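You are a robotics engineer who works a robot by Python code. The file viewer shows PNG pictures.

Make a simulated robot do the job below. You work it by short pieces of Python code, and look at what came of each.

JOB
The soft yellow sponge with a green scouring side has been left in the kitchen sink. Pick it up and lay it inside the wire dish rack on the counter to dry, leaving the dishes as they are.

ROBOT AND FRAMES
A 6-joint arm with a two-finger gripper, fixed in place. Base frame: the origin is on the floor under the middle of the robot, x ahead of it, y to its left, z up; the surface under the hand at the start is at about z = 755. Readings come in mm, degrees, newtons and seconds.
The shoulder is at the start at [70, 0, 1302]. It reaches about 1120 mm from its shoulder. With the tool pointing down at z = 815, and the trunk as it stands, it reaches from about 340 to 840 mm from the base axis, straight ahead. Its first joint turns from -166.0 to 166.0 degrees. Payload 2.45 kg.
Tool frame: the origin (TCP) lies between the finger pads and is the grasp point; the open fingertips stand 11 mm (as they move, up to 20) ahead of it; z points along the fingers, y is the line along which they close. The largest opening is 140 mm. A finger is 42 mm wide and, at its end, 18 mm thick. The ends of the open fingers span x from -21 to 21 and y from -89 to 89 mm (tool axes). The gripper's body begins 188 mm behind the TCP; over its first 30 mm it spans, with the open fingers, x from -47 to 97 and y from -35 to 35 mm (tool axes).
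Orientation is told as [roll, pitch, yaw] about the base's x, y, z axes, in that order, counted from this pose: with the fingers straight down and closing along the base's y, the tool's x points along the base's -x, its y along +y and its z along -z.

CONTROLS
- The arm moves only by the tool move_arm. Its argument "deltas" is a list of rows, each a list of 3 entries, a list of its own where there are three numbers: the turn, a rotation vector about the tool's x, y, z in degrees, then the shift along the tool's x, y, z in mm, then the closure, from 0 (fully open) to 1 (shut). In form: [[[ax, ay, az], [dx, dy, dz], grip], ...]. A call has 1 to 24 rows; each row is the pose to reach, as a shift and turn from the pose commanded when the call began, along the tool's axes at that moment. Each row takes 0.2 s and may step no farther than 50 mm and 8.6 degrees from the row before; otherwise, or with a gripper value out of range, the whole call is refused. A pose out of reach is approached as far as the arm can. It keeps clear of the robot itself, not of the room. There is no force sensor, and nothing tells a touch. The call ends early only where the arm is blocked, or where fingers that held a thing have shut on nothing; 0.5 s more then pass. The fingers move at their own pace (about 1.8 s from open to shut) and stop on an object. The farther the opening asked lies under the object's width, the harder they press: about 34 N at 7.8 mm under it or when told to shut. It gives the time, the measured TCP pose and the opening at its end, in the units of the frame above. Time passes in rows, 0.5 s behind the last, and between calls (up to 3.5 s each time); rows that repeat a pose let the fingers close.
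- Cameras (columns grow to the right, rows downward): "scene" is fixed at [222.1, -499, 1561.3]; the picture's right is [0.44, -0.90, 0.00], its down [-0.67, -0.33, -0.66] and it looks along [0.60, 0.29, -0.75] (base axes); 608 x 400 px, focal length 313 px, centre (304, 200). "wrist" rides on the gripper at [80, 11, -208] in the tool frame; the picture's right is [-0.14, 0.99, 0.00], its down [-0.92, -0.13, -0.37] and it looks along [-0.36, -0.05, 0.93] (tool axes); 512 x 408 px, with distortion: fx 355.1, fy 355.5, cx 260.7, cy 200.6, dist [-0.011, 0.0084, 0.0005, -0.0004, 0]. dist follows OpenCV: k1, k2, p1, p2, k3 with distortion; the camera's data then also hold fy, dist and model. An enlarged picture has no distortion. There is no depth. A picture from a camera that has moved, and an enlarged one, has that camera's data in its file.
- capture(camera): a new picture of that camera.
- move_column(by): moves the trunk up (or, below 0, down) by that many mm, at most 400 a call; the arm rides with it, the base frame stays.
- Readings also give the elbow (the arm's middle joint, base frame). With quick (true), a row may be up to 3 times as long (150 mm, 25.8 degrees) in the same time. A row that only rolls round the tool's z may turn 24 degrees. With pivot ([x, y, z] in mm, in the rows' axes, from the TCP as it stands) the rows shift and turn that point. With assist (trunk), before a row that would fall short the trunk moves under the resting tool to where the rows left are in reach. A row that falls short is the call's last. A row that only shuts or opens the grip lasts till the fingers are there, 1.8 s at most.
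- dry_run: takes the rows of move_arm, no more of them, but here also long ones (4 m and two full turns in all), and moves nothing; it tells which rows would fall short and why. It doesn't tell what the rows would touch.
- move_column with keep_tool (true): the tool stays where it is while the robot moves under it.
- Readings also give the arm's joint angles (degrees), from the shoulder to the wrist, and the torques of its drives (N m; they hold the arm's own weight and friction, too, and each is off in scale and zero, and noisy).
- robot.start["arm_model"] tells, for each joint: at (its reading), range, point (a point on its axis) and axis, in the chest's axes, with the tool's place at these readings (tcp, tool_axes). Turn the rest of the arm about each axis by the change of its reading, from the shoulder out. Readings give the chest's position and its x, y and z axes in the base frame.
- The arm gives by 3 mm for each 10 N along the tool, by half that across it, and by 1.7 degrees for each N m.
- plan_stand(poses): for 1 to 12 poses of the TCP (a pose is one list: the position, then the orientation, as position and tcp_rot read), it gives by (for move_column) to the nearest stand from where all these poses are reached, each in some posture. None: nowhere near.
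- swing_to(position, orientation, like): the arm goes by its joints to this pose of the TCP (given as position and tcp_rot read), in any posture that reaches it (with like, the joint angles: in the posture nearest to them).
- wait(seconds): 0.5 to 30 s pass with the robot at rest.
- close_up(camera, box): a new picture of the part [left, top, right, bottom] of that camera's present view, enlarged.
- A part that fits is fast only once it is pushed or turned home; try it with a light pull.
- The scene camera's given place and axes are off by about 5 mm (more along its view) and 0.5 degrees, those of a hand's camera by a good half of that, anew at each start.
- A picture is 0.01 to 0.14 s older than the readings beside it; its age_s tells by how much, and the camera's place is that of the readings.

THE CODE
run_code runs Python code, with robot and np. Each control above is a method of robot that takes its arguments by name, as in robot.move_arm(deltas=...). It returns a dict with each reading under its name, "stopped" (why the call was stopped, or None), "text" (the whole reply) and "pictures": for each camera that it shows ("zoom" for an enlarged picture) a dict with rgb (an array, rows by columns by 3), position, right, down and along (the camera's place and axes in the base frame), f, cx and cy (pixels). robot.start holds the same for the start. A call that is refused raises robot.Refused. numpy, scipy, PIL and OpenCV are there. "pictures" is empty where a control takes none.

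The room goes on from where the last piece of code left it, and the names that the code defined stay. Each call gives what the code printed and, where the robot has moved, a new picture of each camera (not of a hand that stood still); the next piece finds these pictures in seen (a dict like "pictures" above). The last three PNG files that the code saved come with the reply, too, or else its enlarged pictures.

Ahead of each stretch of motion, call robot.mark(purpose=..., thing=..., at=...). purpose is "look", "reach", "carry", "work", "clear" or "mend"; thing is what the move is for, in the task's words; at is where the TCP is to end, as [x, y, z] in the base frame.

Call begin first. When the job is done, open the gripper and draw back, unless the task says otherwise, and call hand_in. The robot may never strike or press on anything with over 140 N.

Request:
begin()

```text
The code runs in /workdir/runs/start0.
clock: 0.0
position: [646.7, 181.1, 1173.5]
tcp_rot: [-0.1, 0.1, 0.1]
width: 140.0
joint angles: [-17.5, 30.8, 0.0, 87.1, 0.0, 62.1, 17.5]
joint torques: [-1.93, -22.58, -0.76, -9.62, -0.18, -0.17, -0.39]
elbow: [306.2, 70.7, 1640.3]
trunk travel left (down, up): [-112.0, 118.0]
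chest position: [39.8, -0.7, 1301.5]
chest axes: [[1.0, -0.0004, 0.0], [0.0004, 1.0, 0.0], [0.0, 0.0, 1.0]]
at 0 s; pictures: scene, wrist
```

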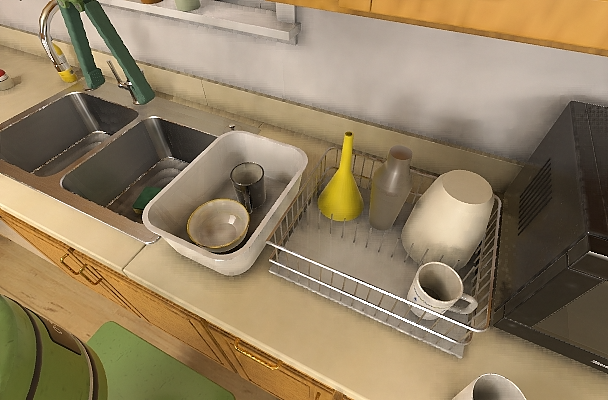

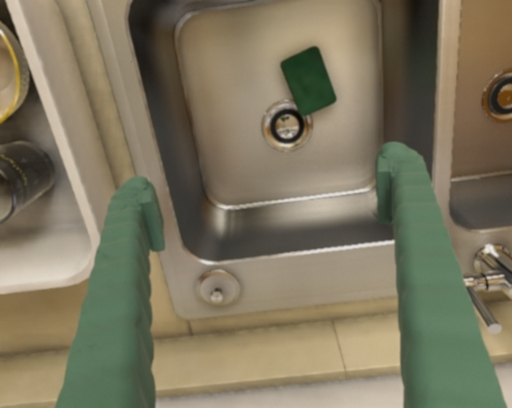

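```python
import numpy as np, json
from PIL import Image
s=robot.start
for k,v in s.items():
    if k!='pictures': print(k,v)
for c,p in s['pictures'].items():
    print(c,{k:v for k,v in p.items() if k!='rgb'})
def save(p,name): Image.fromarray(np.asarray(p['rgb']).astype(np.uint8)).save(name)
z1=robot.close_up(camera='scene',box=[100,150,220,250])['pictures']['zoom']; save(z1,'z1.png')
z2=robot.close_up(camera='wrist',box=[245,30,375,160])['pictures']['zoom']; save(z2,'z2.png')
z3=robot.close_up(camera='scene',box=[250,120,520,370])['pictures']['zoom']; save(z3,'z3.png')
for p in (z1,z2,z3): print(p['rgb'].shape,{k:v for k,v in p.items() if k!='rgb'})
```

```text
stopped None
text clock: 0.0
position: [646.7, 181.1, 1173.5]
tcp_rot: [-0.1, 0.1, 0.1]
width: 140.0
joint angles: [-17.5, 30.8, 0.0, 87.1, 0.0, 62.1, 17.5]
joint torques: [-1.93, -22.58, -0.76, -9.62, -0.18, -0.17, -0.39]
elbow: [306.2, 70.7, 1640.3]
trunk travel left (down, up): [-112.0, 118.0]
chest position: [39.8, -0.7, 1301.5]
chest axes: [[1.0, -0.0004, 0.0], [0.0004, 1.0, 0.0], [0.0, 0.0, 1.0]]
clock 0.0
position [646.7, 181.1, 1173.5]
tcp_rot [-0.1, 0.1, 0.1]
width 140.0
joint angles [-17.5, 30.8, 0.0, 87.1, 0.0, 62.1, 17.5]
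joint torques [-1.93, -22.58, -0.76, -9.62, -0.18, -0.17, -0.39]
elbow [306.2, 70.7, 1640.3]
trunk travel left (down, up) [-112.0, 118.0]
chest position [39.8, -0.7, 1301.5]
chest axes [[1.0, -0.0004, 0.0], [0.0004, 1.0, 0.0], [0.0, 0.0, 1.0]]
arm_model {'at': [-17.51, 30.79, 0.0, 87.12, 0.0, 62.09, 17.54], 'range': [[-164.0, 164.0], [-84.0, 118.0], [0.0, 0.0], [2.0, 147.0], [-164.0, 164.0], [-115.0, 115.0], [-172.0, 172.0]], 'point': [[30.0, 0.0, -175.0], [30.0, 0.0, 0.0], [90.9, 19.2, 107.2], [265.9, 74.4, 336.9], [387.3, 112.8, 314.8], [607.4, 182.2, 192.5], [607.4, 182.2, 122.5]], 'axis': [[0.0, 0.0, -1.0], [-0.3009, 0.9536, 0.0], [0.0, 0.0, 0.0], [-0.3009, 0.9536, 0.0], [0.8427, 0.2659, -0.4681], [-0.301, 0.9536, 0.0], [0.0, 0.0, -1.0]], 'slides': [False, False, False, False, False, False, False], 'tcp': [607.3, 182.2, -127.5], 'tool_axes': [[-1.0, 0.0004, 0.0], [0.0004, 1.0, 0.0], [0.0, 0.0, -1.0]]}
scene {'position': array([ 222.1, -499. , 1561.3]), 'right': array([ 0.436, -0.9  ,  0.   ]), 'down': array([-0.6729, -0.326 , -0.6641]), 'along': array([ 0.5976,  0.2895, -0.7477]), 'f': 313.1, 'cx': 304.0, 'cy': 200.0, 'age_s': 0.094}
wrist {'position': array([ 568.2,  193.3, 1383.1]), 'right': array([1.404e-01, 9.901e-01, 6.000e-04]), 'down': array([ 0.9204, -0.1307,  0.3686]), 'along': array([ 0.3649, -0.0512, -0.9296]), 'f': 355.1, 'cx': 260.7, 'cy': 200.6, 'fy': 355.5, 'dist': array([-0.011 ,  0.0084,  0.0005, -0.0004,  0.    ]), 'model': 'radial', 'age_s': 0.08}
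(400, 608, 3) {'position': array([ 222.1, -499. , 1561.3]), 'right': array([ 0.436, -0.9  ,  0.   ]), 'down': array([-0.6729, -0.326 , -0.6641]), 'along': array([ 0.5976,  0.2895, -0.7477]), 'f': 1252.2, 'cx': 880.0, 'cy': 200.0, 'age_s': 0.094}
(410, 512, 3) {'position': array([ 568.2,  193.3, 1383.1]), 'right': array([1.404e-01, 9.901e-01, 6.000e-04]), 'down': array([ 0.9204, -0.1307,  0.3686]), 'along': array([ 0.3649, -0.0512, -0.9296]), 'f': 1114.2, 'cx': 100.5, 'cy': 536.7, 'age_s': 0.08}
(400, 608, 3) {'position': array([ 222.1, -499. , 1561.3]), 'right': array([ 0.436, -0.9  ,  0.   ]), 'down': array([-0.6729, -0.326 , -0.6641]), 'along': array([ 0.5976,  0.2895, -0.7477]), 'f': 500.9, 'cx': 174.4, 'cy': 128.0, 'age_s': 0.094}
at 0 s; pictures: z1.png, z2.png, z3.png
```

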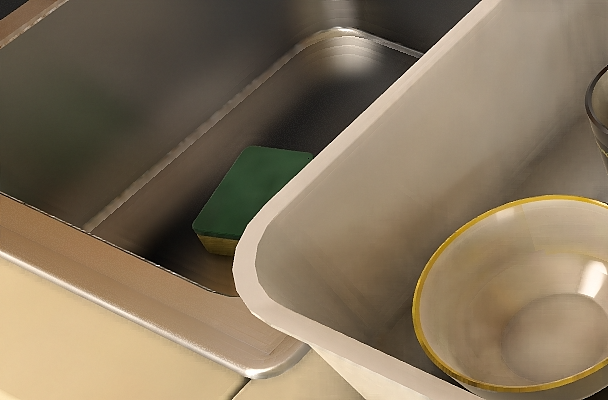

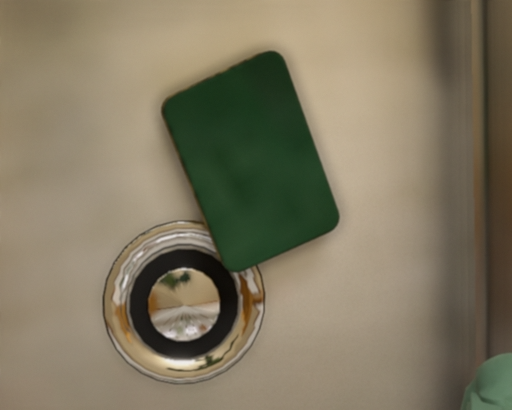

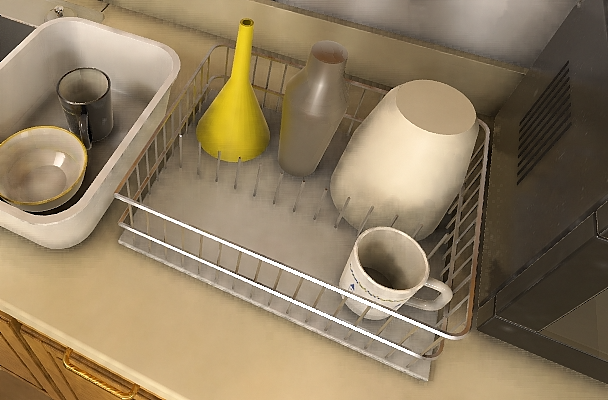

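```python
import cv2
def ray(p,u,v):
    if 'dist' in p:
        K=np.array([[p['f'],0,p['cx']],[0,p.get('fy',p['f']),p['cy']],[0,0,1]])
        a,b=cv2.undistortPoints(np.array([[[u,v]]],float),K,np.array(p['dist']))[0,0]
    else: a,b=(u-p['cx'])/p['f'],(v-p['cy'])/p['f']
    d=p['along']+a*p['right']+b*p['down']; return np.array(p['position']),d/np.linalg.norm(d)
def onz(p,u,v,z):
    o,d=ray(p,u,v); return o+d*(z-o[2])/d[2]
def tri(*obs):
    A=np.zeros((3,3));b=np.zeros(3);R=[ray(*o) for o in obs]
    for o,d in R:
        M=np.eye(3)-np.outer(d,d);A+=M;b+=M@o
    x=np.linalg.solve(A,b)
    return x.round(1),[round(float(np.linalg.norm(np.cross(x-o,d))),1) for o,d in R]
def proj(p,X):
    d=np.array(X,float)-p['position']; z=d@p['along']
    return np.array([p['cx']+p['f']*(d@p['right'])/z,p['cy']+p['f']*(d@p['down'])/z])
S0=s['pictures']['scene'];W0=s['pictures']['wrist']
print(tri((z1,189,229),(z2,280,46)),tri((z1,249,144),(z2,343,226)))
print('knob',tri((S0,232,126),(W0,216,295)))
z4=robot.close_up(camera='scene',box=[250,170,402,300])['pictures']['zoom']; save(z4,'z4.png')
z5=robot.close_up(camera='scene',box=[0,0,300,200])['pictures']['zoom']; save(z5,'z5.png')
Image.fromarray(W0['rgb']).resize((1024,816),Image.LANCZOS).save('w.png')
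```

```text
(array([561.1, 280.8, 798.6]), [2.7, 2.7]) (array([650.1, 304.6, 801.3]), [4.1, 4.1])
knob (array([879.4,  82.7, 959.3]), [8.1, 8.1])
at 0 s; pictures: z4.png, z5.png, w.png
```

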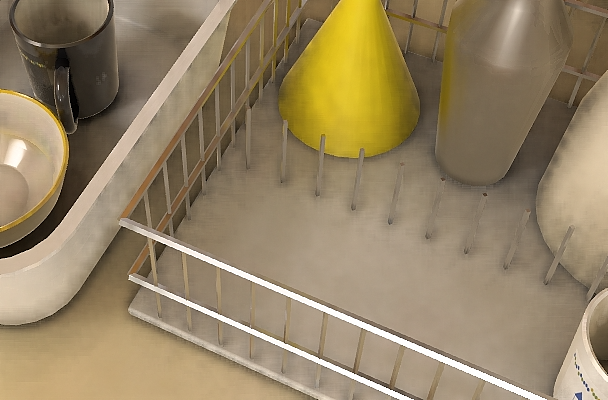

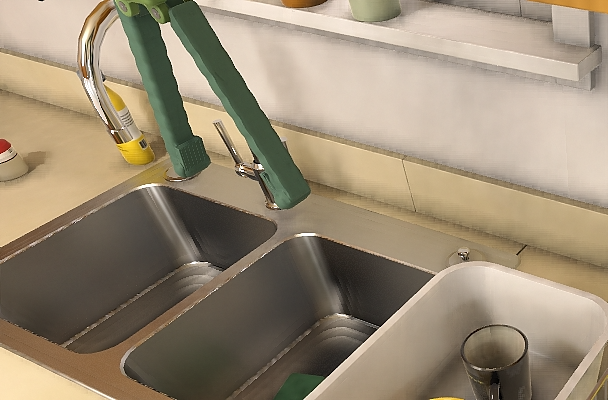

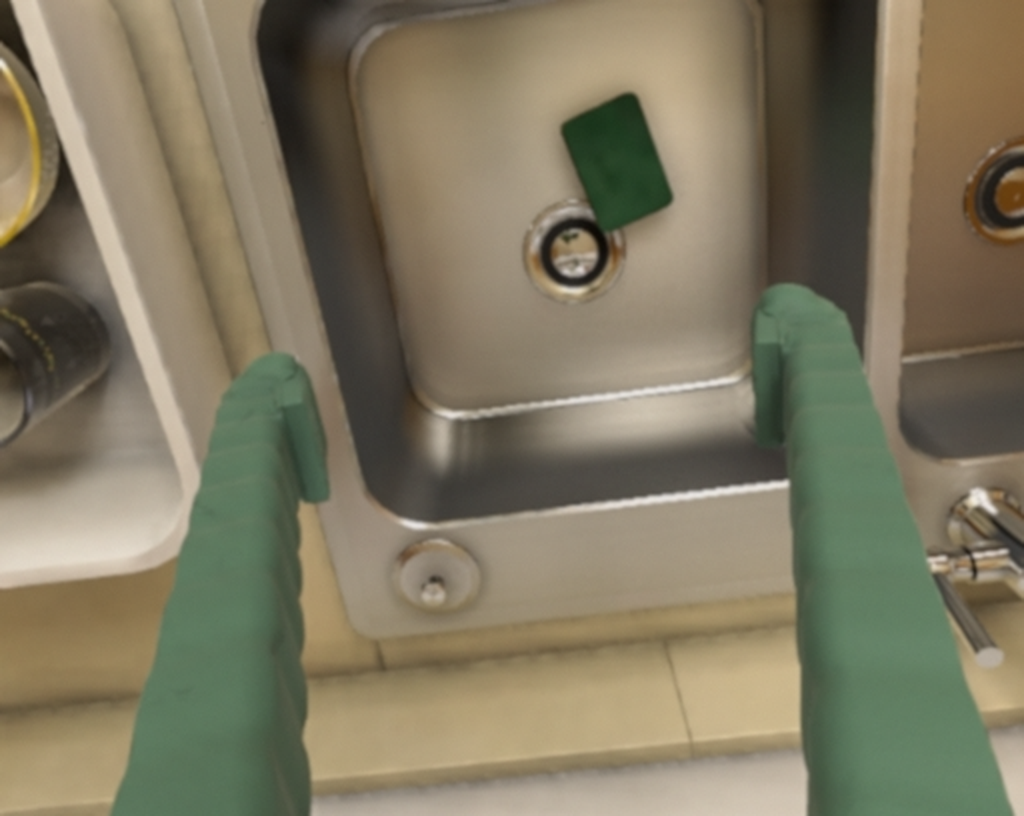

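```python
np.set_printoptions(precision=1,suppress=True)
for z in (785,795):
    C=np.array([onz(z2,*q,z) for q in [(158,100),(280,46),(343,226),(228,277)]]);print(C,C.mean(0),[np.linalg.norm(C[i]-C[i-1]) for i in range(4)])
    d=(C[2]-C[1]+C[3]-C[0]);print(np.degrees(np.arctan2(d[1],d[0])))
print('seam top',tri((z5,403,159),(W0,346,372)),'seam bottom',tri((z5,415,211),(W0,333,322)))
print('lever tip',tri((z5,217,123),(W0,494,328)))
print('mixer base',tri((z5,276,205),(W0,492,262)))
for z in (920,935):
    print('rim',[onz(W0,u/2,v/2,z) for u,v in [(258,40),(365,480),(420,524),(780,484),(878,10),(868,300)]])
    print('rim scene',[onz(z5,u,v,z) for u,v in [(123,365),(180,398),(300,235),(430,272)]])
    print('rack tray',[onz(z3,u,v,z) for u,v in [(119,240),(429,378)]])
    print('pins',[onz(z4,u,v,z) for u,v in [(249,167),(283,182),(319,195),(354,209),(390,223),(428,238),(466,253),(506,268),(546,283)]])
    print('mug',onz(z3,372,300,z),'funnel',onz(z3,233,135,z))
for z in (1000,1020,1040):
    print('rack top',[onz(z3,u,v,z) for u,v in [(115,195),(462,338),(488,125),(215,45)]])
    print('tub top',[onz(S0,u,v,z) for u,v in [(143,217),(232,262),(306,155),(228,132)]])
print('tub corner',tri((z5,467,263),(W0,90,273)))
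```

```text
[[574.6 221.8 785. ]
 [558.4 284.2 785. ]
 [648.6 309.6 785. ]
 [666.2 247.8 785. ]] [612.  265.8 785. ] [np.float64(95.31120057419818), np.float64(64.44113818780022), np.float64(93.71075364422674), np.float64(64.2497394027362)]
15.810069966655252
[[574.4 221.3 795. ]
 [558.6 282.6 795. ]
 [647.3 307.7 795. ]
 [664.6 246.9 795. ]] [611.2 264.6 795. ] [np.float64(93.7176342713358), np.float64(63.36370735369559), np.float64(92.14394619322816), np.float64(63.17550868207516)]
15.810069966655245
seam top (array([ 968.7,  250.1, 1037. ]), [8.2, 8.2]) seam bottom (array([966. , 250.5, 941.8]), [6.9, 6.9])
lever tip (array([ 746. ,  325.3, 1190.5]), [9.3, 9.3])
mixer base (array([872.6, 478.8, 952.6]), [1.8, 1.8])
rim [array([503.3,  47.1, 920. ]), array([795.3,  45.5, 920. ]), array([837.6,  78.2, 920. ]), array([841.6, 347.3, 920. ]), array([538.3, 406.1, 920. ]), array([710.7, 406.5, 920. ])]
rim scene [array([490.6, 407.9, 920. ]), array([481.6, 280.1, 920. ]), array([849.7, 417.2, 920. ]), array([862.6, 142.4, 920. ])]
rack tray [array([ 507.6, -272.8,  920. ]), array([ 509.3, -695.5,  920. ])]
pins [array([ 664.4, -296.5,  920. ]), array([ 662.6, -328.3,  920. ]), array([ 663.4, -360. ,  920. ]), array([ 663. , -390.6,  920. ]), array([ 662.9, -421.2,  920. ]), array([ 662.6, -452.8,  920. ]), array([ 662.3, -483.7,  920. ]), array([ 662.7, -515.2,  920. ]), array([ 663.1, -546. ,  920. ])]
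mug [ 576.  -615.7  920. ] funnel [ 763.6 -346.8  920. ]
rim [array([505.4,  51.9, 935. ]), array([788. ,  50.2, 935. ]), array([828.9,  82. , 935. ]), array([832.8, 342.3, 935. ]), array([539.2, 399.2, 935. ]), array([706.1, 399.6, 935. ])]
rim scene [array([484.3, 386.7, 935. ]), array([475.5, 261.9, 935. ]), array([835. , 395.7, 935. ]), array([847.7, 127.4, 935. ])]
rack tray [array([ 500.9, -278.1,  935. ]), array([ 502.6, -690.9,  935. ])]
pins [array([ 654. , -301.2,  935. ]), array([ 652.3, -332.3,  935. ]), array([ 653.1, -363.2,  935. ]), array([ 652.7, -393.1,  935. ]), array([ 652.6, -423. ,  935. ]), array([ 652.3, -453.9,  935. ]), array([ 652. , -484.1,  935. ]), array([ 652.4, -514.8,  935. ]), array([ 652.8, -544.9,  935. ])]
mug [ 567.8 -612.9  935. ] funnel [ 751.  -350.4  935. ]
rack top [array([ 528. , -262.4, 1000. ]), array([ 531.6, -698.1, 1000. ]), array([ 882.2, -704.3, 1000. ]), array([ 877.4, -260.8, 1000. ])]
tub top [array([ 463.4,   27.1, 1000. ]), array([ 454.5, -223.3, 1000. ]), array([ 822. , -214.5, 1000. ]), array([ 815.4,   39.3, 1000. ])]
rack top [array([ 517.1, -270.8, 1020. ]), array([ 520.6, -691. , 1020. ]), array([ 858.7, -697. , 1020. ]), array([ 854. , -269.3, 1020. ])]
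tub top [array([ 454.8,    8.3, 1020. ]), array([ 446.3, -233.1, 1020. ]), array([ 800.6, -224.6, 1020. ]), array([ 794.3,   20.1, 1020. ])]
rack top [array([ 506.2, -279.3, 1040. ]), array([ 509.6, -683.9, 1040. ]), array([ 835.1, -689.7, 1040. ]), array([ 830.7, -277.8, 1040. ])]
tub top [array([ 446.2,  -10.4, 1040. ]), array([ 438. , -242.9, 1040. ]), array([ 779.2, -234.8, 1040. ]), array([ 773.2,    1. , 1040. ])]
tub corner (array([ 761.4,  -24.4, 1052.4]), [5.0, 5.0])
at 0 s; pictures: none, as the robot has not moved
```

```python
from scipy.spatial.transform import Rotation as Rot
z6=robot.close_up(camera='scene',box=[10,0,180,112])['pictures']['zoom']
im=np.ascontiguousarray(z6['rgb']).copy()
for z in range(950,1400,25):
    q=proj(z6,[872,479,z]); cv2.circle(im,(int(q[0]),int(q[1])),2,(255,0,0),-1)
Image.fromarray(im).save('z6.png')
R0=np.diag([-1.,1,-1])
def Rof(rpy): return Rot.from_euler('xyz',rpy,degrees=True).as_matrix()@R0
cmd={'p':np.array(s['position'],float),'R':Rof(s['tcp_rot']),'g':0.}
def rows_for(poses):
    out=[]
    for p,R,g in poses:
        out.append([Rot.from_matrix(cmd['R'].T@R).as_rotvec(degrees=True).tolist(),(cmd['R'].T@(np.array(p,float)-cmd['p'])).tolist(),float(g)])
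    return out
print(robot.dry_run(deltas=rows_for([([611,265,900],Rof([0,0,16]),.3),([611,265,775],Rof([0,0,16]),.3),([611,250,1130],Rof([0,0,16]),.3),([580,-410,1130],Rof([0,0,0]),.3),([580,-410,950],Rof([0,0,0]),.3)]))['text'])
```

```text
every row is in reach
at 0 s; pictures: scene, wrist, z6.png
```

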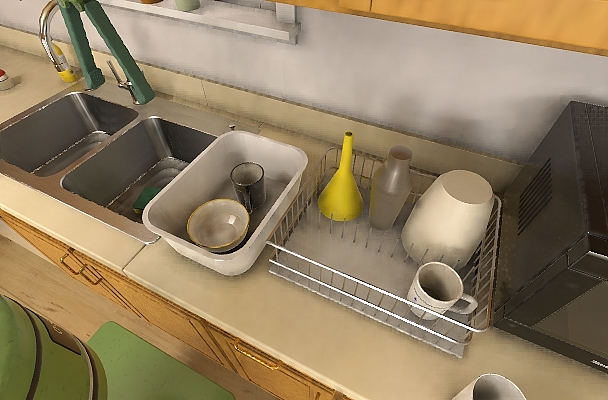

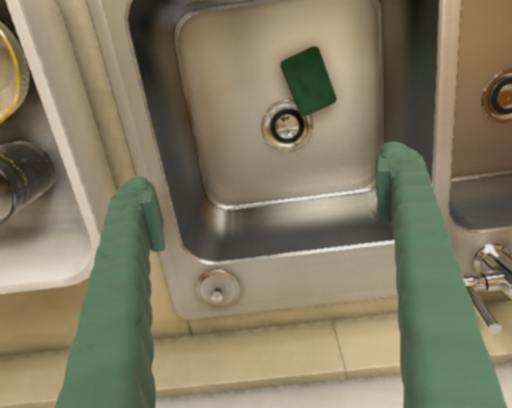

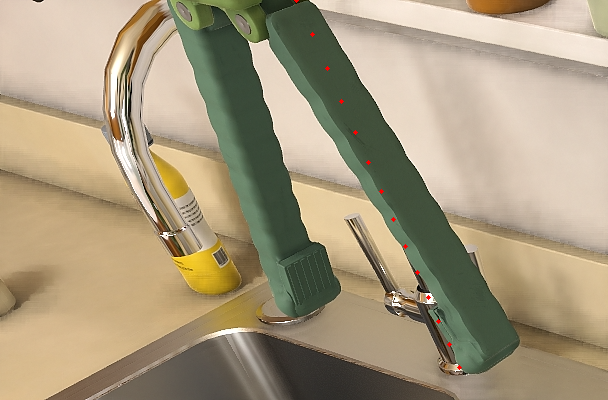

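```python
from scipy.spatial.transform import Slerp
from math import comb
def bez(P,n=400):
    P=np.array(P,float);k=len(P)-1;t=np.linspace(0,1,n)[:,None]
    return sum(comb(k,i)*t**i*(1-t)**(k-i)*P[i] for i in range(k+1))
def plan(curve,R1,g1,n,turn=(0,1)):
    L=np.r_[0,np.cumsum(np.linalg.norm(np.diff(curve,axis=0),axis=1))]
    w=np.array([min(1,(i+.7)/3,(n-i-.3)/3) for i in range(n)]);u=np.cumsum(w)/w.sum()
    sl=Slerp([0,1],Rot.from_matrix([cmd['R'],R1]));out=[]
    for a in u:
        p=np.array([np.interp(a*L[-1],L,curve[:,j]) for j in range(3)])
        b=float(np.clip((a-turn[0])/(turn[1]-turn[0]),0,1))
        out.append((p,sl(b).as_matrix(),cmd['g']+(g1-cmd['g'])*b))
    return out
def run(poses):
    r=robot.move_arm(deltas=rows_for(poses))
    cmd['p'],cmd['R'],cmd['g']=np.array(poses[-1][0],float),poses[-1][1],poses[-1][2]
    print(r['stopped'],r['text']);return r
robot.mark(purpose='reach',thing='sponge',at=[611,265,870])
r=run(plan(bez([cmd['p'],[625,225,1080],[611,265,980],[611,265,870]]),Rof([0,0,15.8]),0.28,10))
```

```text
None clock: 2.4
position: [612.2, 266.6, 871.1]
tcp_rot: [-0.1, 0.1, 15.8]
width: 101.3
joint angles: [-26.2, 56.6, 0.0, 91.8, -0.2, 31.6, 10.5]
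joint torques: [-1.11, -27.8, -0.16, -6.64, -0.07, -0.24, -0.35]
elbow: [399.6, 161.9, 1495.7]
joints allow a turn about the tool's z of: [160.0, -180.0]
trunk travel left (down, up): [-112.0, 118.0]
chest position: [39.7, -0.7, 1301.5]
chest axes: [[1.0, 0.0, 0.0], [0.0, 1.0, 0.0], [0.0, 0.0, 1.0]]
at 2 s; pictures: scene, wrist
```

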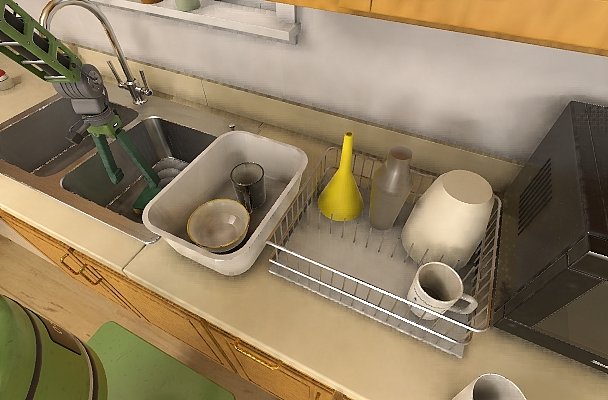

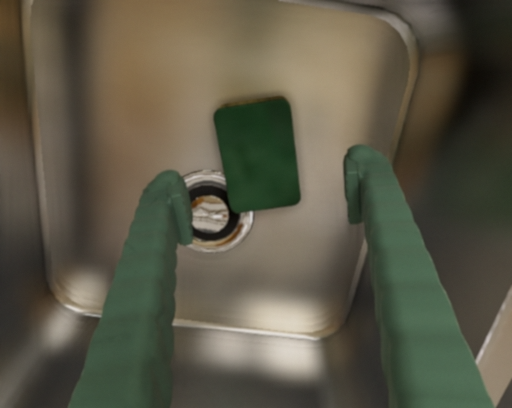

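```python
W1=seen['wrist']
z7=robot.close_up(camera='wrist',box=[160,85,360,260])['pictures']['zoom']; save(z7,'z7.png')
def quad(p,seed):
    a=cv2.GaussianBlur(p['rgb'].astype(np.float32),(0,0),1)
    m=((a[...,1]>a[...,0]*1.15)&(a[...,0]<50)).astype(np.uint8)
    n,l=cv2.connectedComponents(m);m=(l==l[seed[1],seed[0]]).astype(np.uint8)
    return max(cv2.findContours(m,cv2.RETR_EXTERNAL,cv2.CHAIN_APPROX_NONE)[0],key=len)[:,0]
c2=quad(z2,(250,160)); q=proj(z7,[611,265,790]).astype(int); c7=quad(z7,q)
for z in (775,780,785,790,795,800):
    print(z,[np.round(np.hstack(cv2.minAreaRect(np.array([onz(p,u+.5,v+.5,z)[:2] for u,v in c],np.float32))),1) for p,c in ((z2,c2),(z7,c7))])
print(z7['position'])
```

```text
775 [array([613.1, 266.8,  95.3,  64.9,  15.7]), array([614.9, 264.5,  97.1,  66.2,  16.1])]
780 [array([612.7, 266.2,  94.5,  64.4,  15.7]), array([613.6, 264.4,  95.5,  65.1,  16.1])]
785 [array([612.4, 265.6,  93.7,  63.8,  15.7]), array([612.2, 264.2,  94. ,  64. ,  16.1])]
790 [array([612. , 265. ,  92.9,  63.3,  15.7]), array([610.9, 264.1,  92.4,  62.9,  16.1])]
795 [array([611.6, 264.4,  92.1,  62.8,  15.7]), array([609.6, 264. ,  90.8,  61.8,  16.1])]
800 [array([611.2, 263.8,  91.3,  62.2,  15.7]), array([608.2, 263.8,  89.2,  60.8,  16.1])]
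[ 533.3  255.9 1079.7]
at 2 s; pictures: z7.png
```

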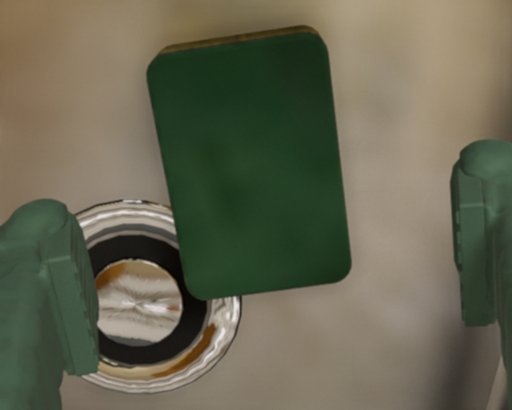

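```python
robot.mark(purpose='reach',thing='sponge',at=[612,264,780])
P=plan(bez([cmd['p'],[611,263,779]]),Rof([0,0,16]),0.34,5)
P.append((P[-1][0],P[-1][1],0.61))
r=run(P)
z8=robot.close_up(camera='wrist',box=[160,100,360,300])['pictures']['zoom']; save(z8,'z8.png')
```

```text
None clock: 4.9
position: [612.0, 265.6, 780.4]
tcp_rot: [0.0, -0.1, 15.8]
width: 56.0
joint angles: [-26.1, 66.8, 0.0, 87.2, -0.2, 25.7, 10.5]
joint torques: [-1.92, -27.52, -0.38, -5.49, -0.19, -0.2, -0.36]
elbow: [428.6, 171.8, 1427.4]
joints allow a turn about the tool's z of: [160.0, -180.0]
trunk travel left (down, up): [-112.0, 118.0]
chest position: [39.8, -0.7, 1301.5]
chest axes: [[1.0, 0.0, 0.0], [0.0, 1.0, 0.0], [0.0, 0.0, 1.0]]
at 5 s; pictures: scene, wrist, z8.png
```

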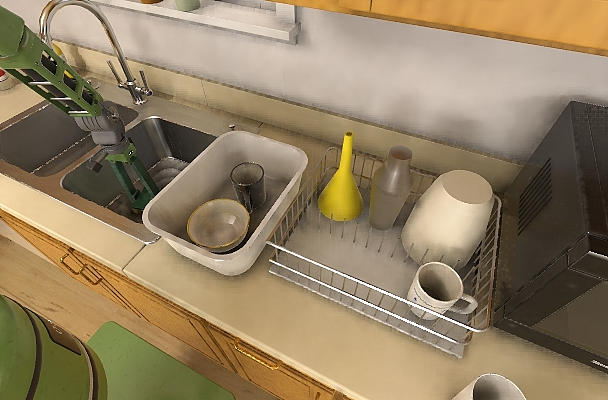

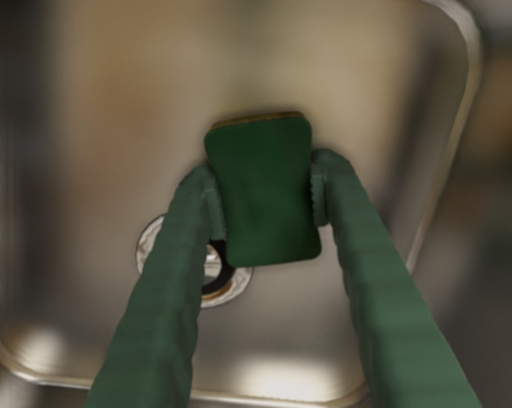

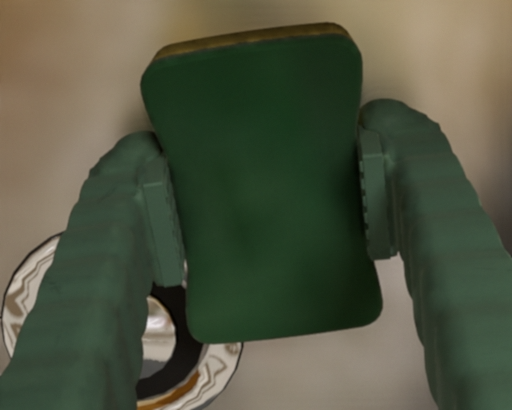

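```python
robot.mark(purpose='carry',thing='sponge',at=[580,-410,960])
P=[(cmd['p'].copy(),cmd['R'],0.66)]
cmd['g']=0.66
P+=plan(bez([cmd['p'],[611,263,950],[605,255,1060],[585,180,1105]]),Rof([0,-6,8]),0.66,10,turn=(.35,1))
r=run(P)
z9=robot.close_up(camera='scene',box=[20,0,220,170])['pictures']['zoom']; save(z9,'z9.png')
z10=robot.close_up(camera='scene',box=[240,0,608,200])['pictures']['zoom']; save(z10,'z10.png')
```

```text
None clock: 8.0
position: [584.2, 180.4, 1106.5]
tcp_rot: [0.0, -6.0, 7.9]
width: 49.6
joint angles: [-20.1, 24.6, 0.0, 109.4, -2.0, 40.1, 13.6]
joint torques: [-2.32, -18.67, -0.38, -8.34, -0.23, -0.27, -0.4]
elbow: [267.7, 74.3, 1663.1]
joints allow a turn about the tool's z of: [160.0, -180.0]
trunk travel left (down, up): [-112.0, 118.0]
chest position: [39.7, -0.8, 1301.5]
chest axes: [[1.0, 0.0, 0.0], [0.0, 1.0, 0.0001], [0.0, -0.0001, 1.0]]
at 8 s; pictures: scene, wrist, z9.png, z10.png
```

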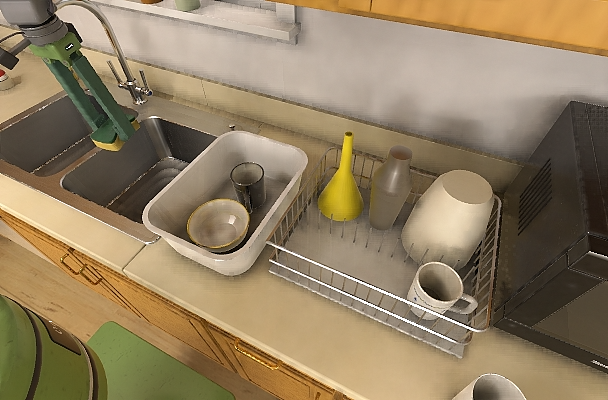

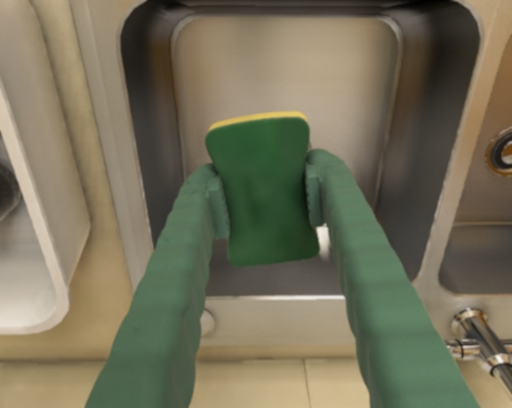

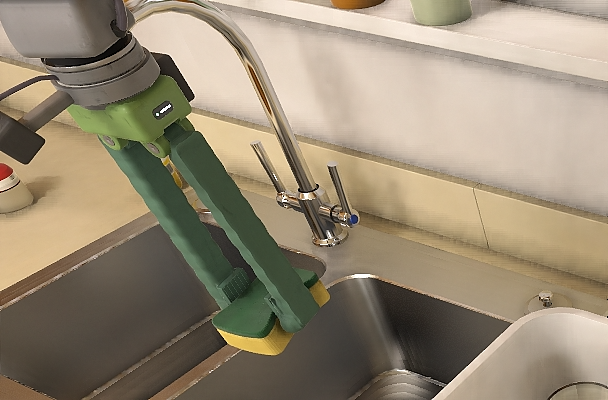

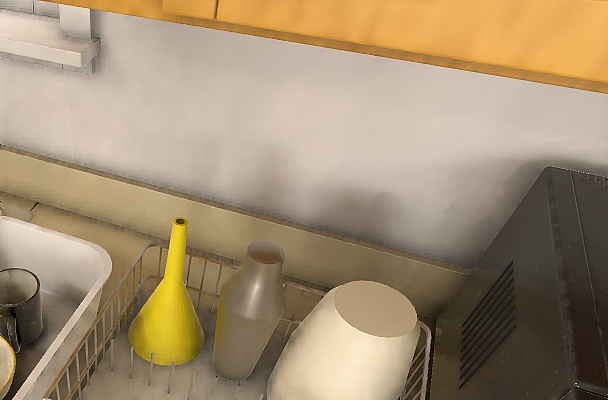

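```python
W2=seen['wrist']
t=tri((W0,90,273),(W2,57,323));print('tub corner',t)
assert t[0][2]<1070
P=plan(bez([cmd['p'],[565,100,1150],[545,-250,1125],[565,-410,1105]]),Rof([0,-14,0]),0.66,15,turn=(0,.45))
d=robot.dry_run(deltas=rows_for(P))['text'];print(d)
assert 'every row' in d
robot.mark(purpose='carry',thing='sponge',at=[580,-410,960])
r=run(P)
z11=robot.close_up(camera='scene',box=[240,130,500,350])['pictures']['zoom']; save(z11,'z11.png')
W3=robot.capture(camera='wrist')['pictures']['wrist']
Image.fromarray(W3['rgb']).resize((1024,816),Image.LANCZOS).save('w.png')
```

```text
tub corner (array([ 763.2,  -28.1, 1039.4]), [1.4, 1.4])
every row is in reach
None clock: 11.6
position: [564.3, -408.4, 1103.9]
tcp_rot: [0.1, -14.1, 0.0]
width: 49.6
joint angles: [44.5, 33.4, 0.0, 96.0, 15.0, 41.7, -54.9]
joint torques: [-1.84, -23.65, -0.09, -9.08, 0.0, -0.37, -0.41]
elbow: [256.6, -184.0, 1625.9]
joints allow a turn about the tool's z of: [220.0, -110.0]
trunk travel left (down, up): [-112.0, 118.0]
chest position: [39.8, -0.7, 1301.5]
chest axes: [[1.0, -0.0001, 0.0], [0.0001, 1.0, 0.0], [0.0, 0.0, 1.0]]
at 12 s; pictures: scene, wrist, z11.png, w.png
```

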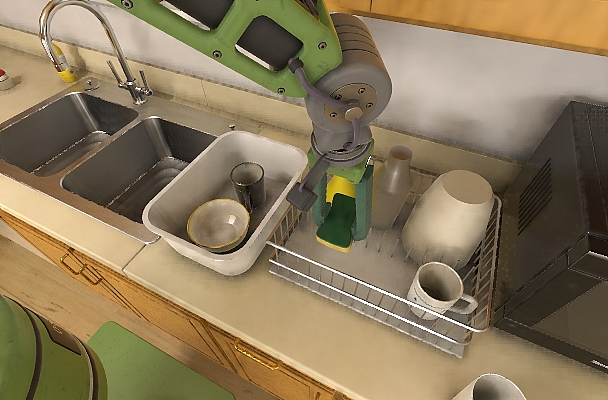

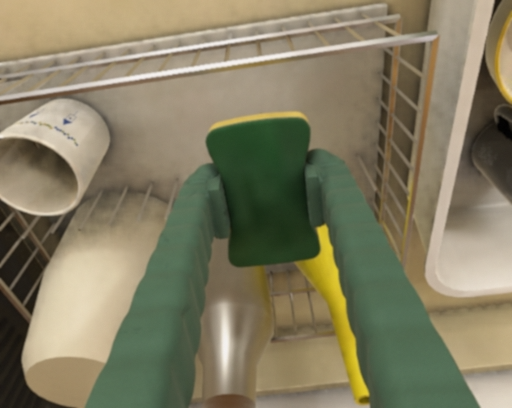

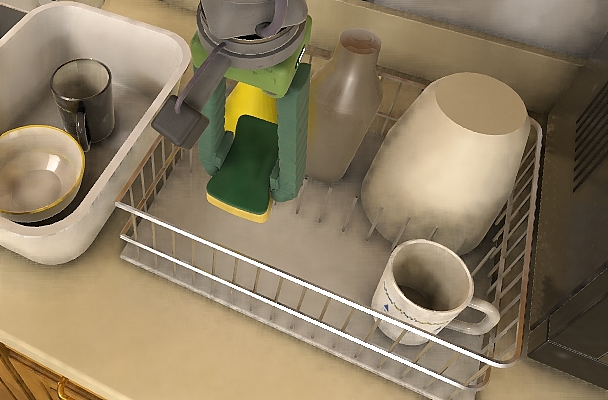

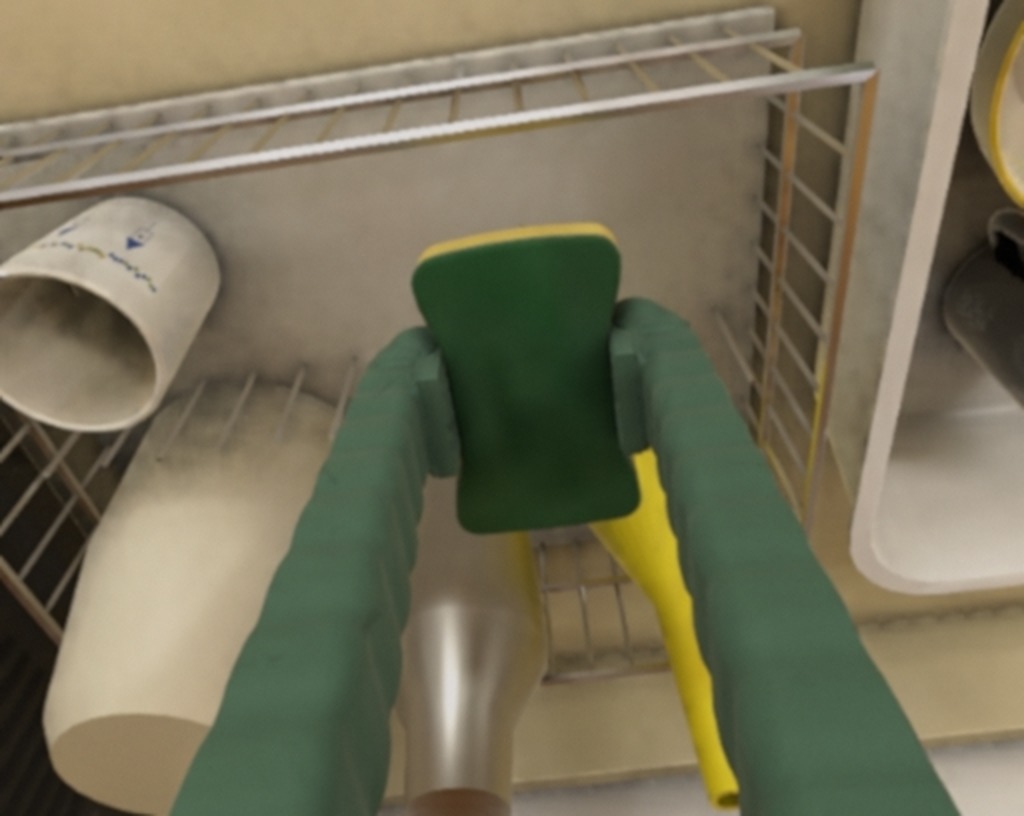

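```python
print('tray corner',tri((z4,128,309),(W3,773/2,8/2)))
print('top rail corner',tri((z4,120,221),(W3,874/2,70/2)))
print('mid rail corner',tri((z4,130,277),(W3,799/2,36/2)))
print('pin1 base',tri((z4,249,168),(W3,717/2,313/2)))
print('funnel tip',tri((z3,247,21),(W3,728/2,800/2)))
print('tub corner',tri((W0,90,273),(W2,57,323)))
a=robot.close_up(camera='wrist',box=[330,0,460,104])['pictures']['zoom']; save(a,'a.png')
b=robot.close_up(camera='wrist',box=[60,140,210,260])['pictures']['zoom']; save(b,'b.png')
c=robot.close_up(camera='scene',box=[250,222,351,289])['pictures']['zoom']; save(c,'c.png')
print('seam',tri((W0,333,322),(W2,303,360)))
print('knob',tri((W0,199,287),(W2,199,323)))
```

```text
tray corner (array([ 490.2, -285.9,  955.5]), [1.1, 1.1])
top rail corner (array([ 495.4, -287.4, 1057.7]), [1.8, 1.8])
mid rail corner (array([ 495.2, -288. ,  992.6]), [0.9, 0.9])
pin1 base (array([ 599.9, -324.1, 1011.4]), [1.8, 1.8])
funnel tip (array([ 794.9, -339.3, 1128.6]), [3.4, 3.4])
tub corner (array([ 763.2,  -28.1, 1039.4]), [1.4, 1.4])
seam (array([981.8, 254. , 914.1]), [1.2, 1.2])
knob (array([821.1,  92.3, 995.4]), [16.4, 16.4])
at 12 s; pictures: a.png, b.png, c.png
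```

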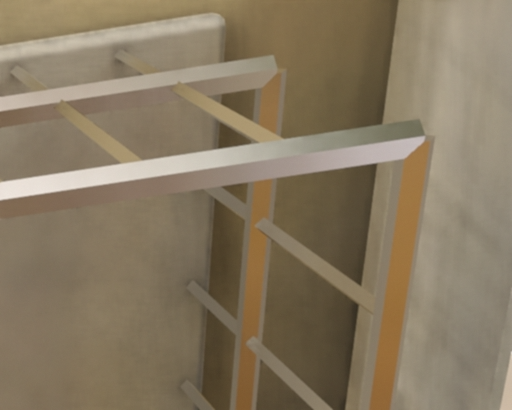

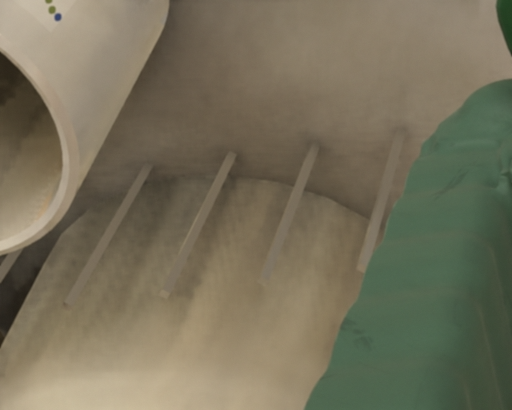

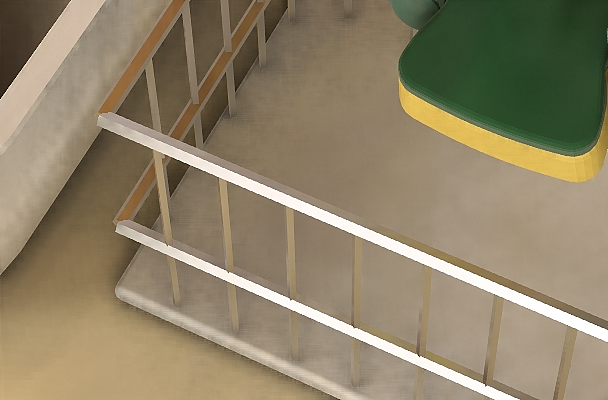

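```python
for z in (925,935,945,955):
    print(z,'wrist',[onz(b,*q,z)[:2] for q in [(400,132),(313,146),(231,153),(146,166)]],onz(W3,358.5,156.5,z)[:2],[onz(a,*q,z)[:2] for q in [(121,55),(16,71),(190,285),(184,383)]])
    print(z,'scene',[onz(z4,*q,z)[:2] for q in [(249,167),(466,253),(506,268),(546,283),(588,298)]],[onz(c,*q,z)[:2] for q in [(177,304),(236,333),(200,147),(232,116),(263,66)]])
print(tri((a,121,55),(c,177,304)),tri((a,16,71),(c,236,333)))
e=robot.close_up(camera='scene',box=[350,205,470,284])['pictures']['zoom']; save(e,'e.png')
f=robot.close_up(camera='scene',box=[90,45,250,150])['pictures']['zoom']; save(f,'f.png')
Image.fromarray(W2['rgb']).resize((1024,816),Image.LANCZOS).save('w2.png')
```

```text
925 wrist [array([ 646.5, -513.3]), array([ 647.3, -544.6]), array([ 645.6, -573.6]), array([ 646.1, -604.5])] [ 650.3 -298.7] [array([ 500. , -300.2]), array([ 499.9, -324.8]), array([ 556.1, -280.9]), array([ 582., -281.])]
925 scene [array([ 660.9, -298.1]), array([ 658.9, -483.8]), array([ 659.3, -515.1]), array([ 659.6, -545.6]), array([ 660.7, -576.8])] [array([ 508.7, -298.2]), array([ 507.7, -323.8]), array([ 574.1, -272.7]), array([ 592.9, -277.3]), array([ 620.6, -277.3])]
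935 wrist [array([ 640.7, -510.1]), array([ 641.5, -540.6]), array([ 639.8, -568.7]), array([ 640.3, -598.8])] [ 644.4 -301.4] [array([ 498.2, -302.9]), array([ 498.1, -326.8]), array([ 552.8, -284.1]), array([ 578. , -284.2])]
935 scene [array([ 654. , -301.2]), array([ 652. , -484.1]), array([ 652.4, -514.8]), array([ 652.8, -544.9]), array([ 653.8, -575.6])] [array([ 504.1, -301.3]), array([ 503.2, -326.5]), array([ 568.5, -276.2]), array([ 587. , -280.8]), array([ 614.3, -280.8])]
945 wrist [array([ 634.9, -506.9]), array([ 635.7, -536.5]), array([ 634.1, -563.8]), array([ 634.5, -593.1])] [ 638.5 -304.2] [array([ 496.5, -305.6]), array([ 496.4, -328.9]), array([ 549.5, -287.4]), array([ 574. , -287.5])]
945 scene [array([ 647.1, -304.4]), array([ 645.2, -484.3]), array([ 645.5, -514.6]), array([ 645.9, -544.2]), array([ 646.9, -574.3])] [array([ 499.6, -304.5]), array([ 498.8, -329.3]), array([ 563. , -279.8]), array([ 581.2, -284.3]), array([ 608. , -284.3])]
955 wrist [array([ 629.1, -503.7]), array([ 629.8, -532.5]), array([ 628.3, -559. ]), array([ 628.8, -587.4])] [ 632.6 -306.9] [array([ 494.7, -308.3]), array([ 494.6, -330.9]), array([ 546.2, -290.6]), array([ 570. , -290.7])]
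955 scene [array([ 640.2, -307.6]), array([ 638.3, -484.5]), array([ 638.7, -514.3]), array([ 639. , -543.4]), array([ 640. , -573.1])] [array([ 495.1, -307.6]), array([ 494.3, -332. ]), array([ 557.5, -283.4]), array([ 575.4, -287.8]), array([ 601.8, -287.8])]
(array([ 494.4, -308.5,  956.7]), [0.3, 0.3]) (array([ 495.1, -331. ,  952.9]), [0.5, 0.5])
at 12 s; pictures: e.png, f.png, w2.png
```

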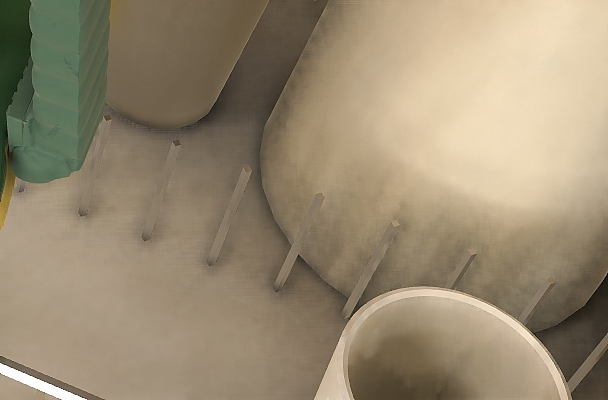

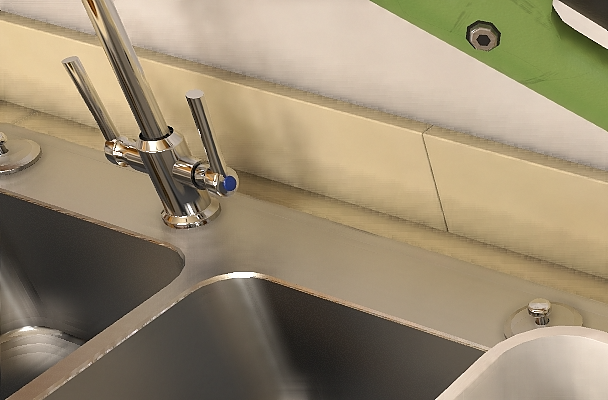

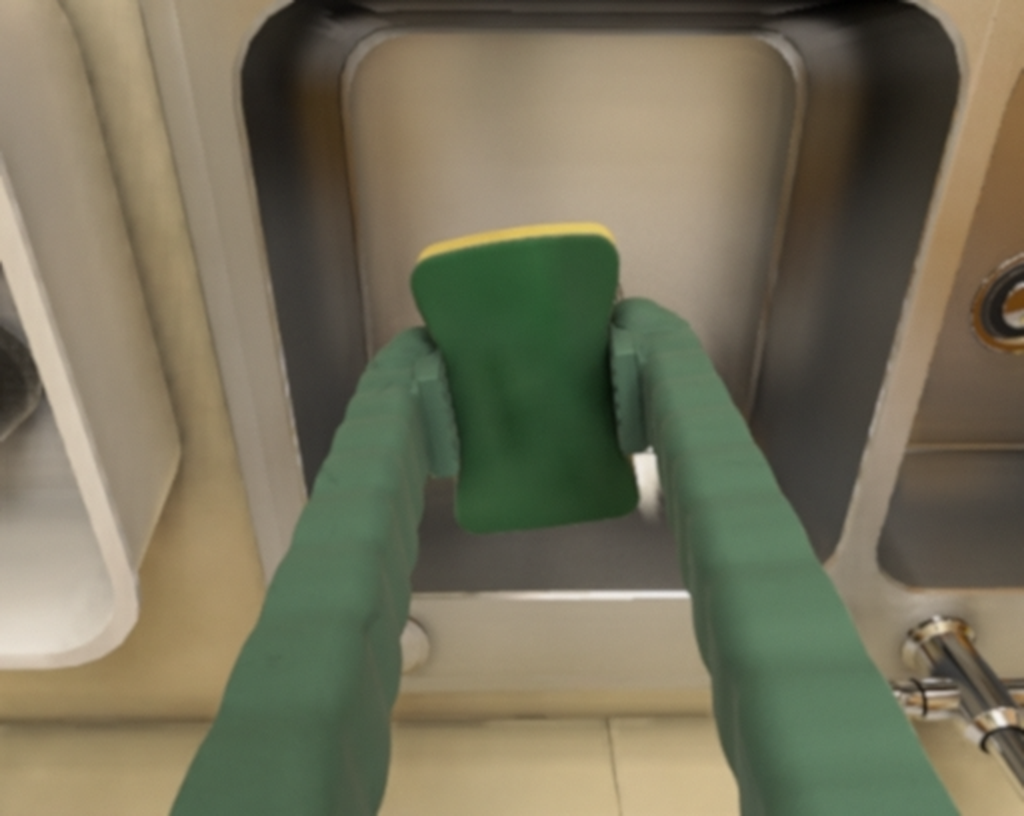

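```python
robot.mark(purpose='carry',thing='sponge',at=[574,-412,948])
r=run(plan(bez([cmd['p'],[575,-413,1065],[575,-413,985]]),Rof([0,0,0]),0.66,6))
W4=robot.capture(camera='wrist')['pictures']['wrist']
def zoom_at(X,w=130,h=104):
    q=proj(W4,X);l=float(np.clip(q[0]-w/2,0,512-w));t=float(np.clip(q[1]-h/2,0,408-h))
    return robot.close_up(camera='wrist',box=[l,t,l+w,t+h])['pictures']['zoom']
a2=zoom_at([530,-300,925],170,136);save(a2,'a2.png')
b2=zoom_at([660,-550,925],170,136);save(b2,'b2.png')
```

```text
None clock: 13.2
position: [574.8, -412.2, 983.6]
tcp_rot: [0.0, -0.5, 0.1]
width: 49.6
joint angles: [39.3, 49.8, 0.0, 83.7, 0.3, 46.2, -39.6]
joint torques: [-1.66, -28.14, -0.34, -7.87, 0.02, -0.17, -0.38]
elbow: [335.6, -219.5, 1541.4]
joints allow a turn about the tool's z of: [210.0, -130.0]
trunk travel left (down, up): [-112.0, 118.0]
chest position: [39.7, -0.9, 1301.5]
chest axes: [[1.0, 0.0, 0.0001], [0.0, 1.0, 0.0001], [-0.0001, -0.0001, 1.0]]
at 13 s; pictures: scene, wrist, a2.png, b2.png
```

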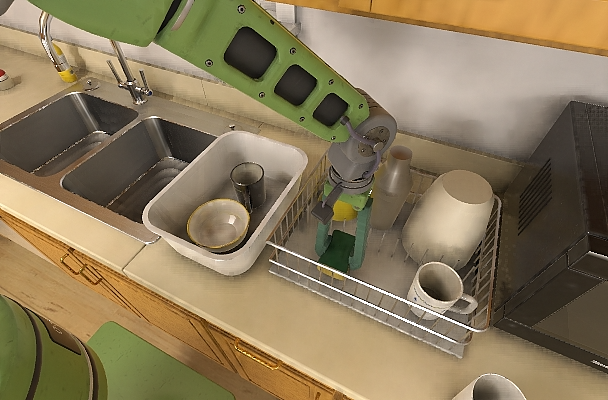

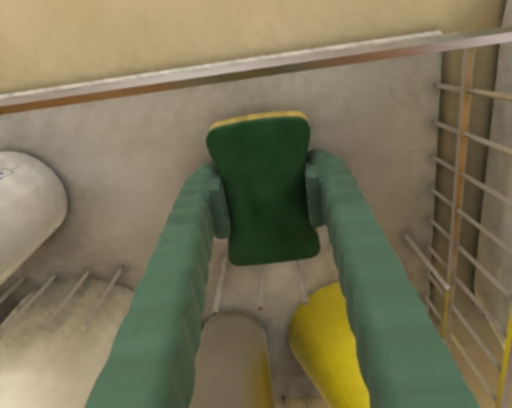

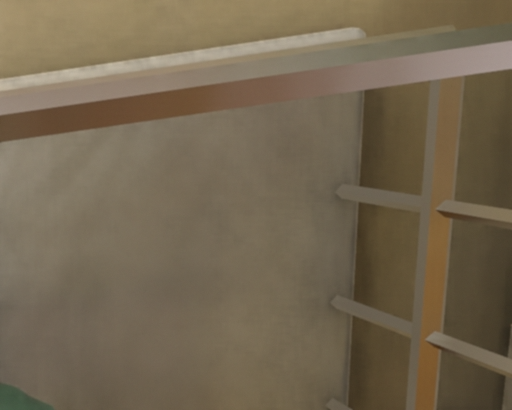

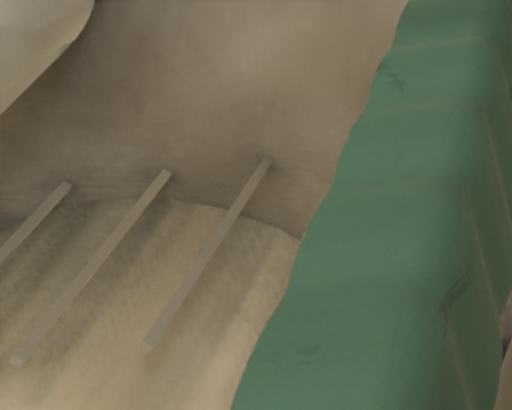

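```python
print(tri((b,313,146),(b2,267,161)),tri((b,231,153),(b2,167,173)),tri((b,146,166),(b2,67,185)))
print(tri((a,190,285),(a2,335,301)),tri((a,184,383),(a2,330,404)),tri((a,223,14),(a2,364,29)))
print(tri((W3,358.5,156.5),(W4,405,236)))
for z in (915,920,925,930,935):
    print(z,np.linalg.norm(onz(b,231,153,z)-onz(a,190,285,z)),np.linalg.norm(onz(b2,167,173,z)-onz(a2,335,301,z)))
print(W4['position'],a2['position'],a2['along']*1000,W0['along']*1000)
```

```text
(array([ 652.5, -548.6,  914.7]), [0.7, 0.7]) (array([ 648.1, -575.6,  920.9]), [0.1, 0.1]) (array([ 649. , -607.5,  919.7]), [0.2, 0.2])
(array([ 553.9, -283.1,  932.2]), [0.2, 0.2]) (array([ 579.8, -282.8,  931.2]), [0.3, 0.3]) (array([ 494.4, -277.7,  928.3]), [0.3, 0.3])
(array([ 648.5, -299.4,  927.6]), [0.3, 0.3])
915 314.5313033910664 318.2897047974089
920 310.29690242995883 312.5423284016449
925 306.0625014688512 306.79495200588093
930 301.82810050774384 301.04757561011695
935 297.59369954663623 295.300199214353
[ 494.6 -400.5 1191.9] [ 494.6 -400.5 1191.9] [ 370.3  -50.7 -927.5] [ 364.9  -51.2 -929.6]
at 13 s; pictures: none, as the robot has not moved
```

```python
robot.mark(purpose='carry',thing='sponge',at=[575,-412,952])
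r=run(plan(bez([cmd['p'],[575,-413,953]]),Rof([0,0,0]),0.66,3))
robot.mark(purpose='clear',thing='sponge',at=[575,-412,952])
r=run([(cmd['p'].copy(),cmd['R'],0.35)])
g=robot.close_up(camera='scene',box=[260,190,430,320])['pictures']['zoom']; save(g,'g.png')
```

```text
None clock: 14.1
position: [575.4, -411.7, 957.1]
tcp_rot: [-0.1, -0.6, 0.1]
width: 49.6
joint angles: [39.3, 52.4, 0.0, 83.5, 0.4, 43.7, -39.6]
joint torques: [-1.67, -24.39, -0.12, -6.27, -0.17, -0.34, -0.46]
elbow: [345.6, -224.9, 1525.7]
joints allow a turn about the tool's z of: [210.0, -130.0]
trunk travel left (down, up): [-112.0, 118.0]
chest position: [39.5, -0.3, 1301.9]
chest axes: [[1.0, 0.0, 0.0005], [0.0, 1.0, -0.0003], [-0.0005, 0.0003, 1.0]]
None clock: 15.5
position: [575.7, -410.9, 952.9]
tcp_rot: [-0.1, 0.0, 0.1]
width: 90.9
joint angles: [39.1, 52.7, 0.0, 83.2, 0.0, 43.9, -39.2]
joint torques: [-1.91, -28.03, -0.94, -8.01, -0.16, -0.22, -0.39]
elbow: [342.9, -222.2, 1520.5]
joints allow a turn about the tool's z of: [210.0, -130.0]
trunk travel left (down, up): [-112.0, 118.0]
chest position: [39.2, -1.0, 1300.8]
chest axes: [[1.0, 0.0, 0.0], [0.0, 1.0, 0.0], [0.0, 0.0, 1.0]]
at 16 s; pictures: scene, wrist, g.png
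```

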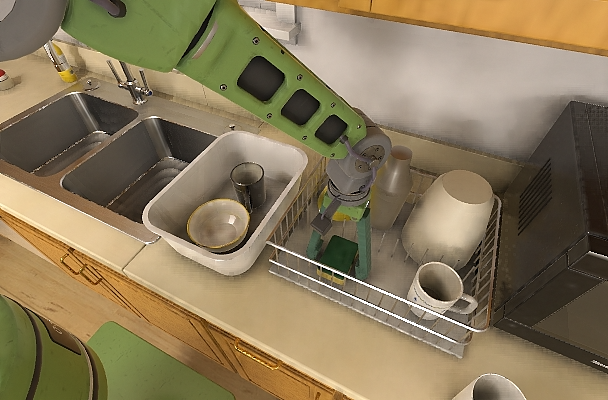

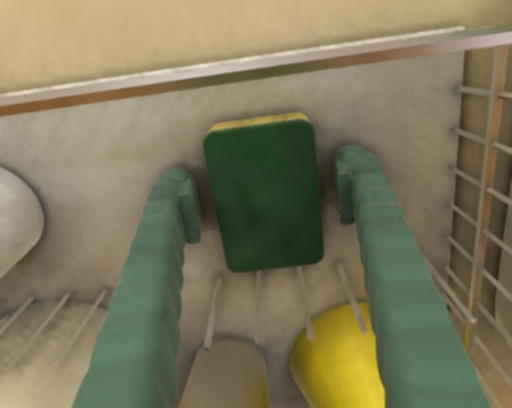

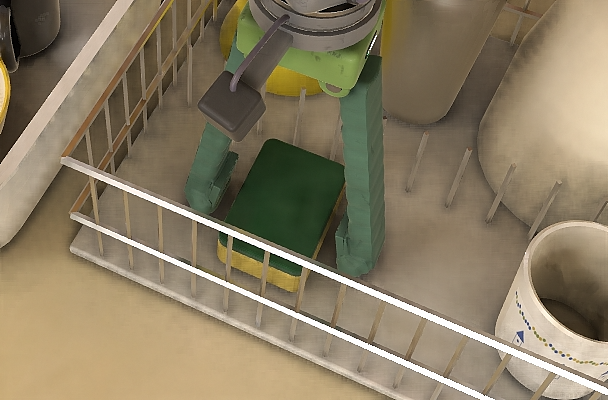

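```python
robot.mark(purpose='clear',thing='sponge',at=[510,-390,1180])
P=plan(bez([cmd['p'],[575,-413,1070],[570,-410,1140],[510,-390,1180]]),Rof([0,-12,0]),0.0,8,turn=(.15,.75))
r=run(P)
h=robot.close_up(camera='scene',box=[250,120,520,370])['pictures']['zoom']
Image.fromarray(np.vstack([z3['rgb'],h['rgb']])).save('cmp.png')
```

```text
None clock: 17.6
position: [509.8, -389.1, 1178.6]
tcp_rot: [0.1, -12.1, -0.1]
width: 140.2
joint angles: [46.2, 22.5, 0.0, 100.9, 11.6, 48.8, -53.2]
joint torques: [-1.47, -18.98, -0.13, -10.01, -0.04, -0.34, -0.41]
elbow: [207.0, -139.9, 1671.4]
joints allow a turn about the tool's z of: [220.0, -120.0]
trunk travel left (down, up): [-112.0, 118.0]
chest position: [39.4, -1.0, 1300.8]
chest axes: [[1.0, 0.0, -0.0002], [0.0, 1.0, 0.0], [0.0002, 0.0, 1.0]]
at 18 s; pictures: scene, wrist, cmp.png
```

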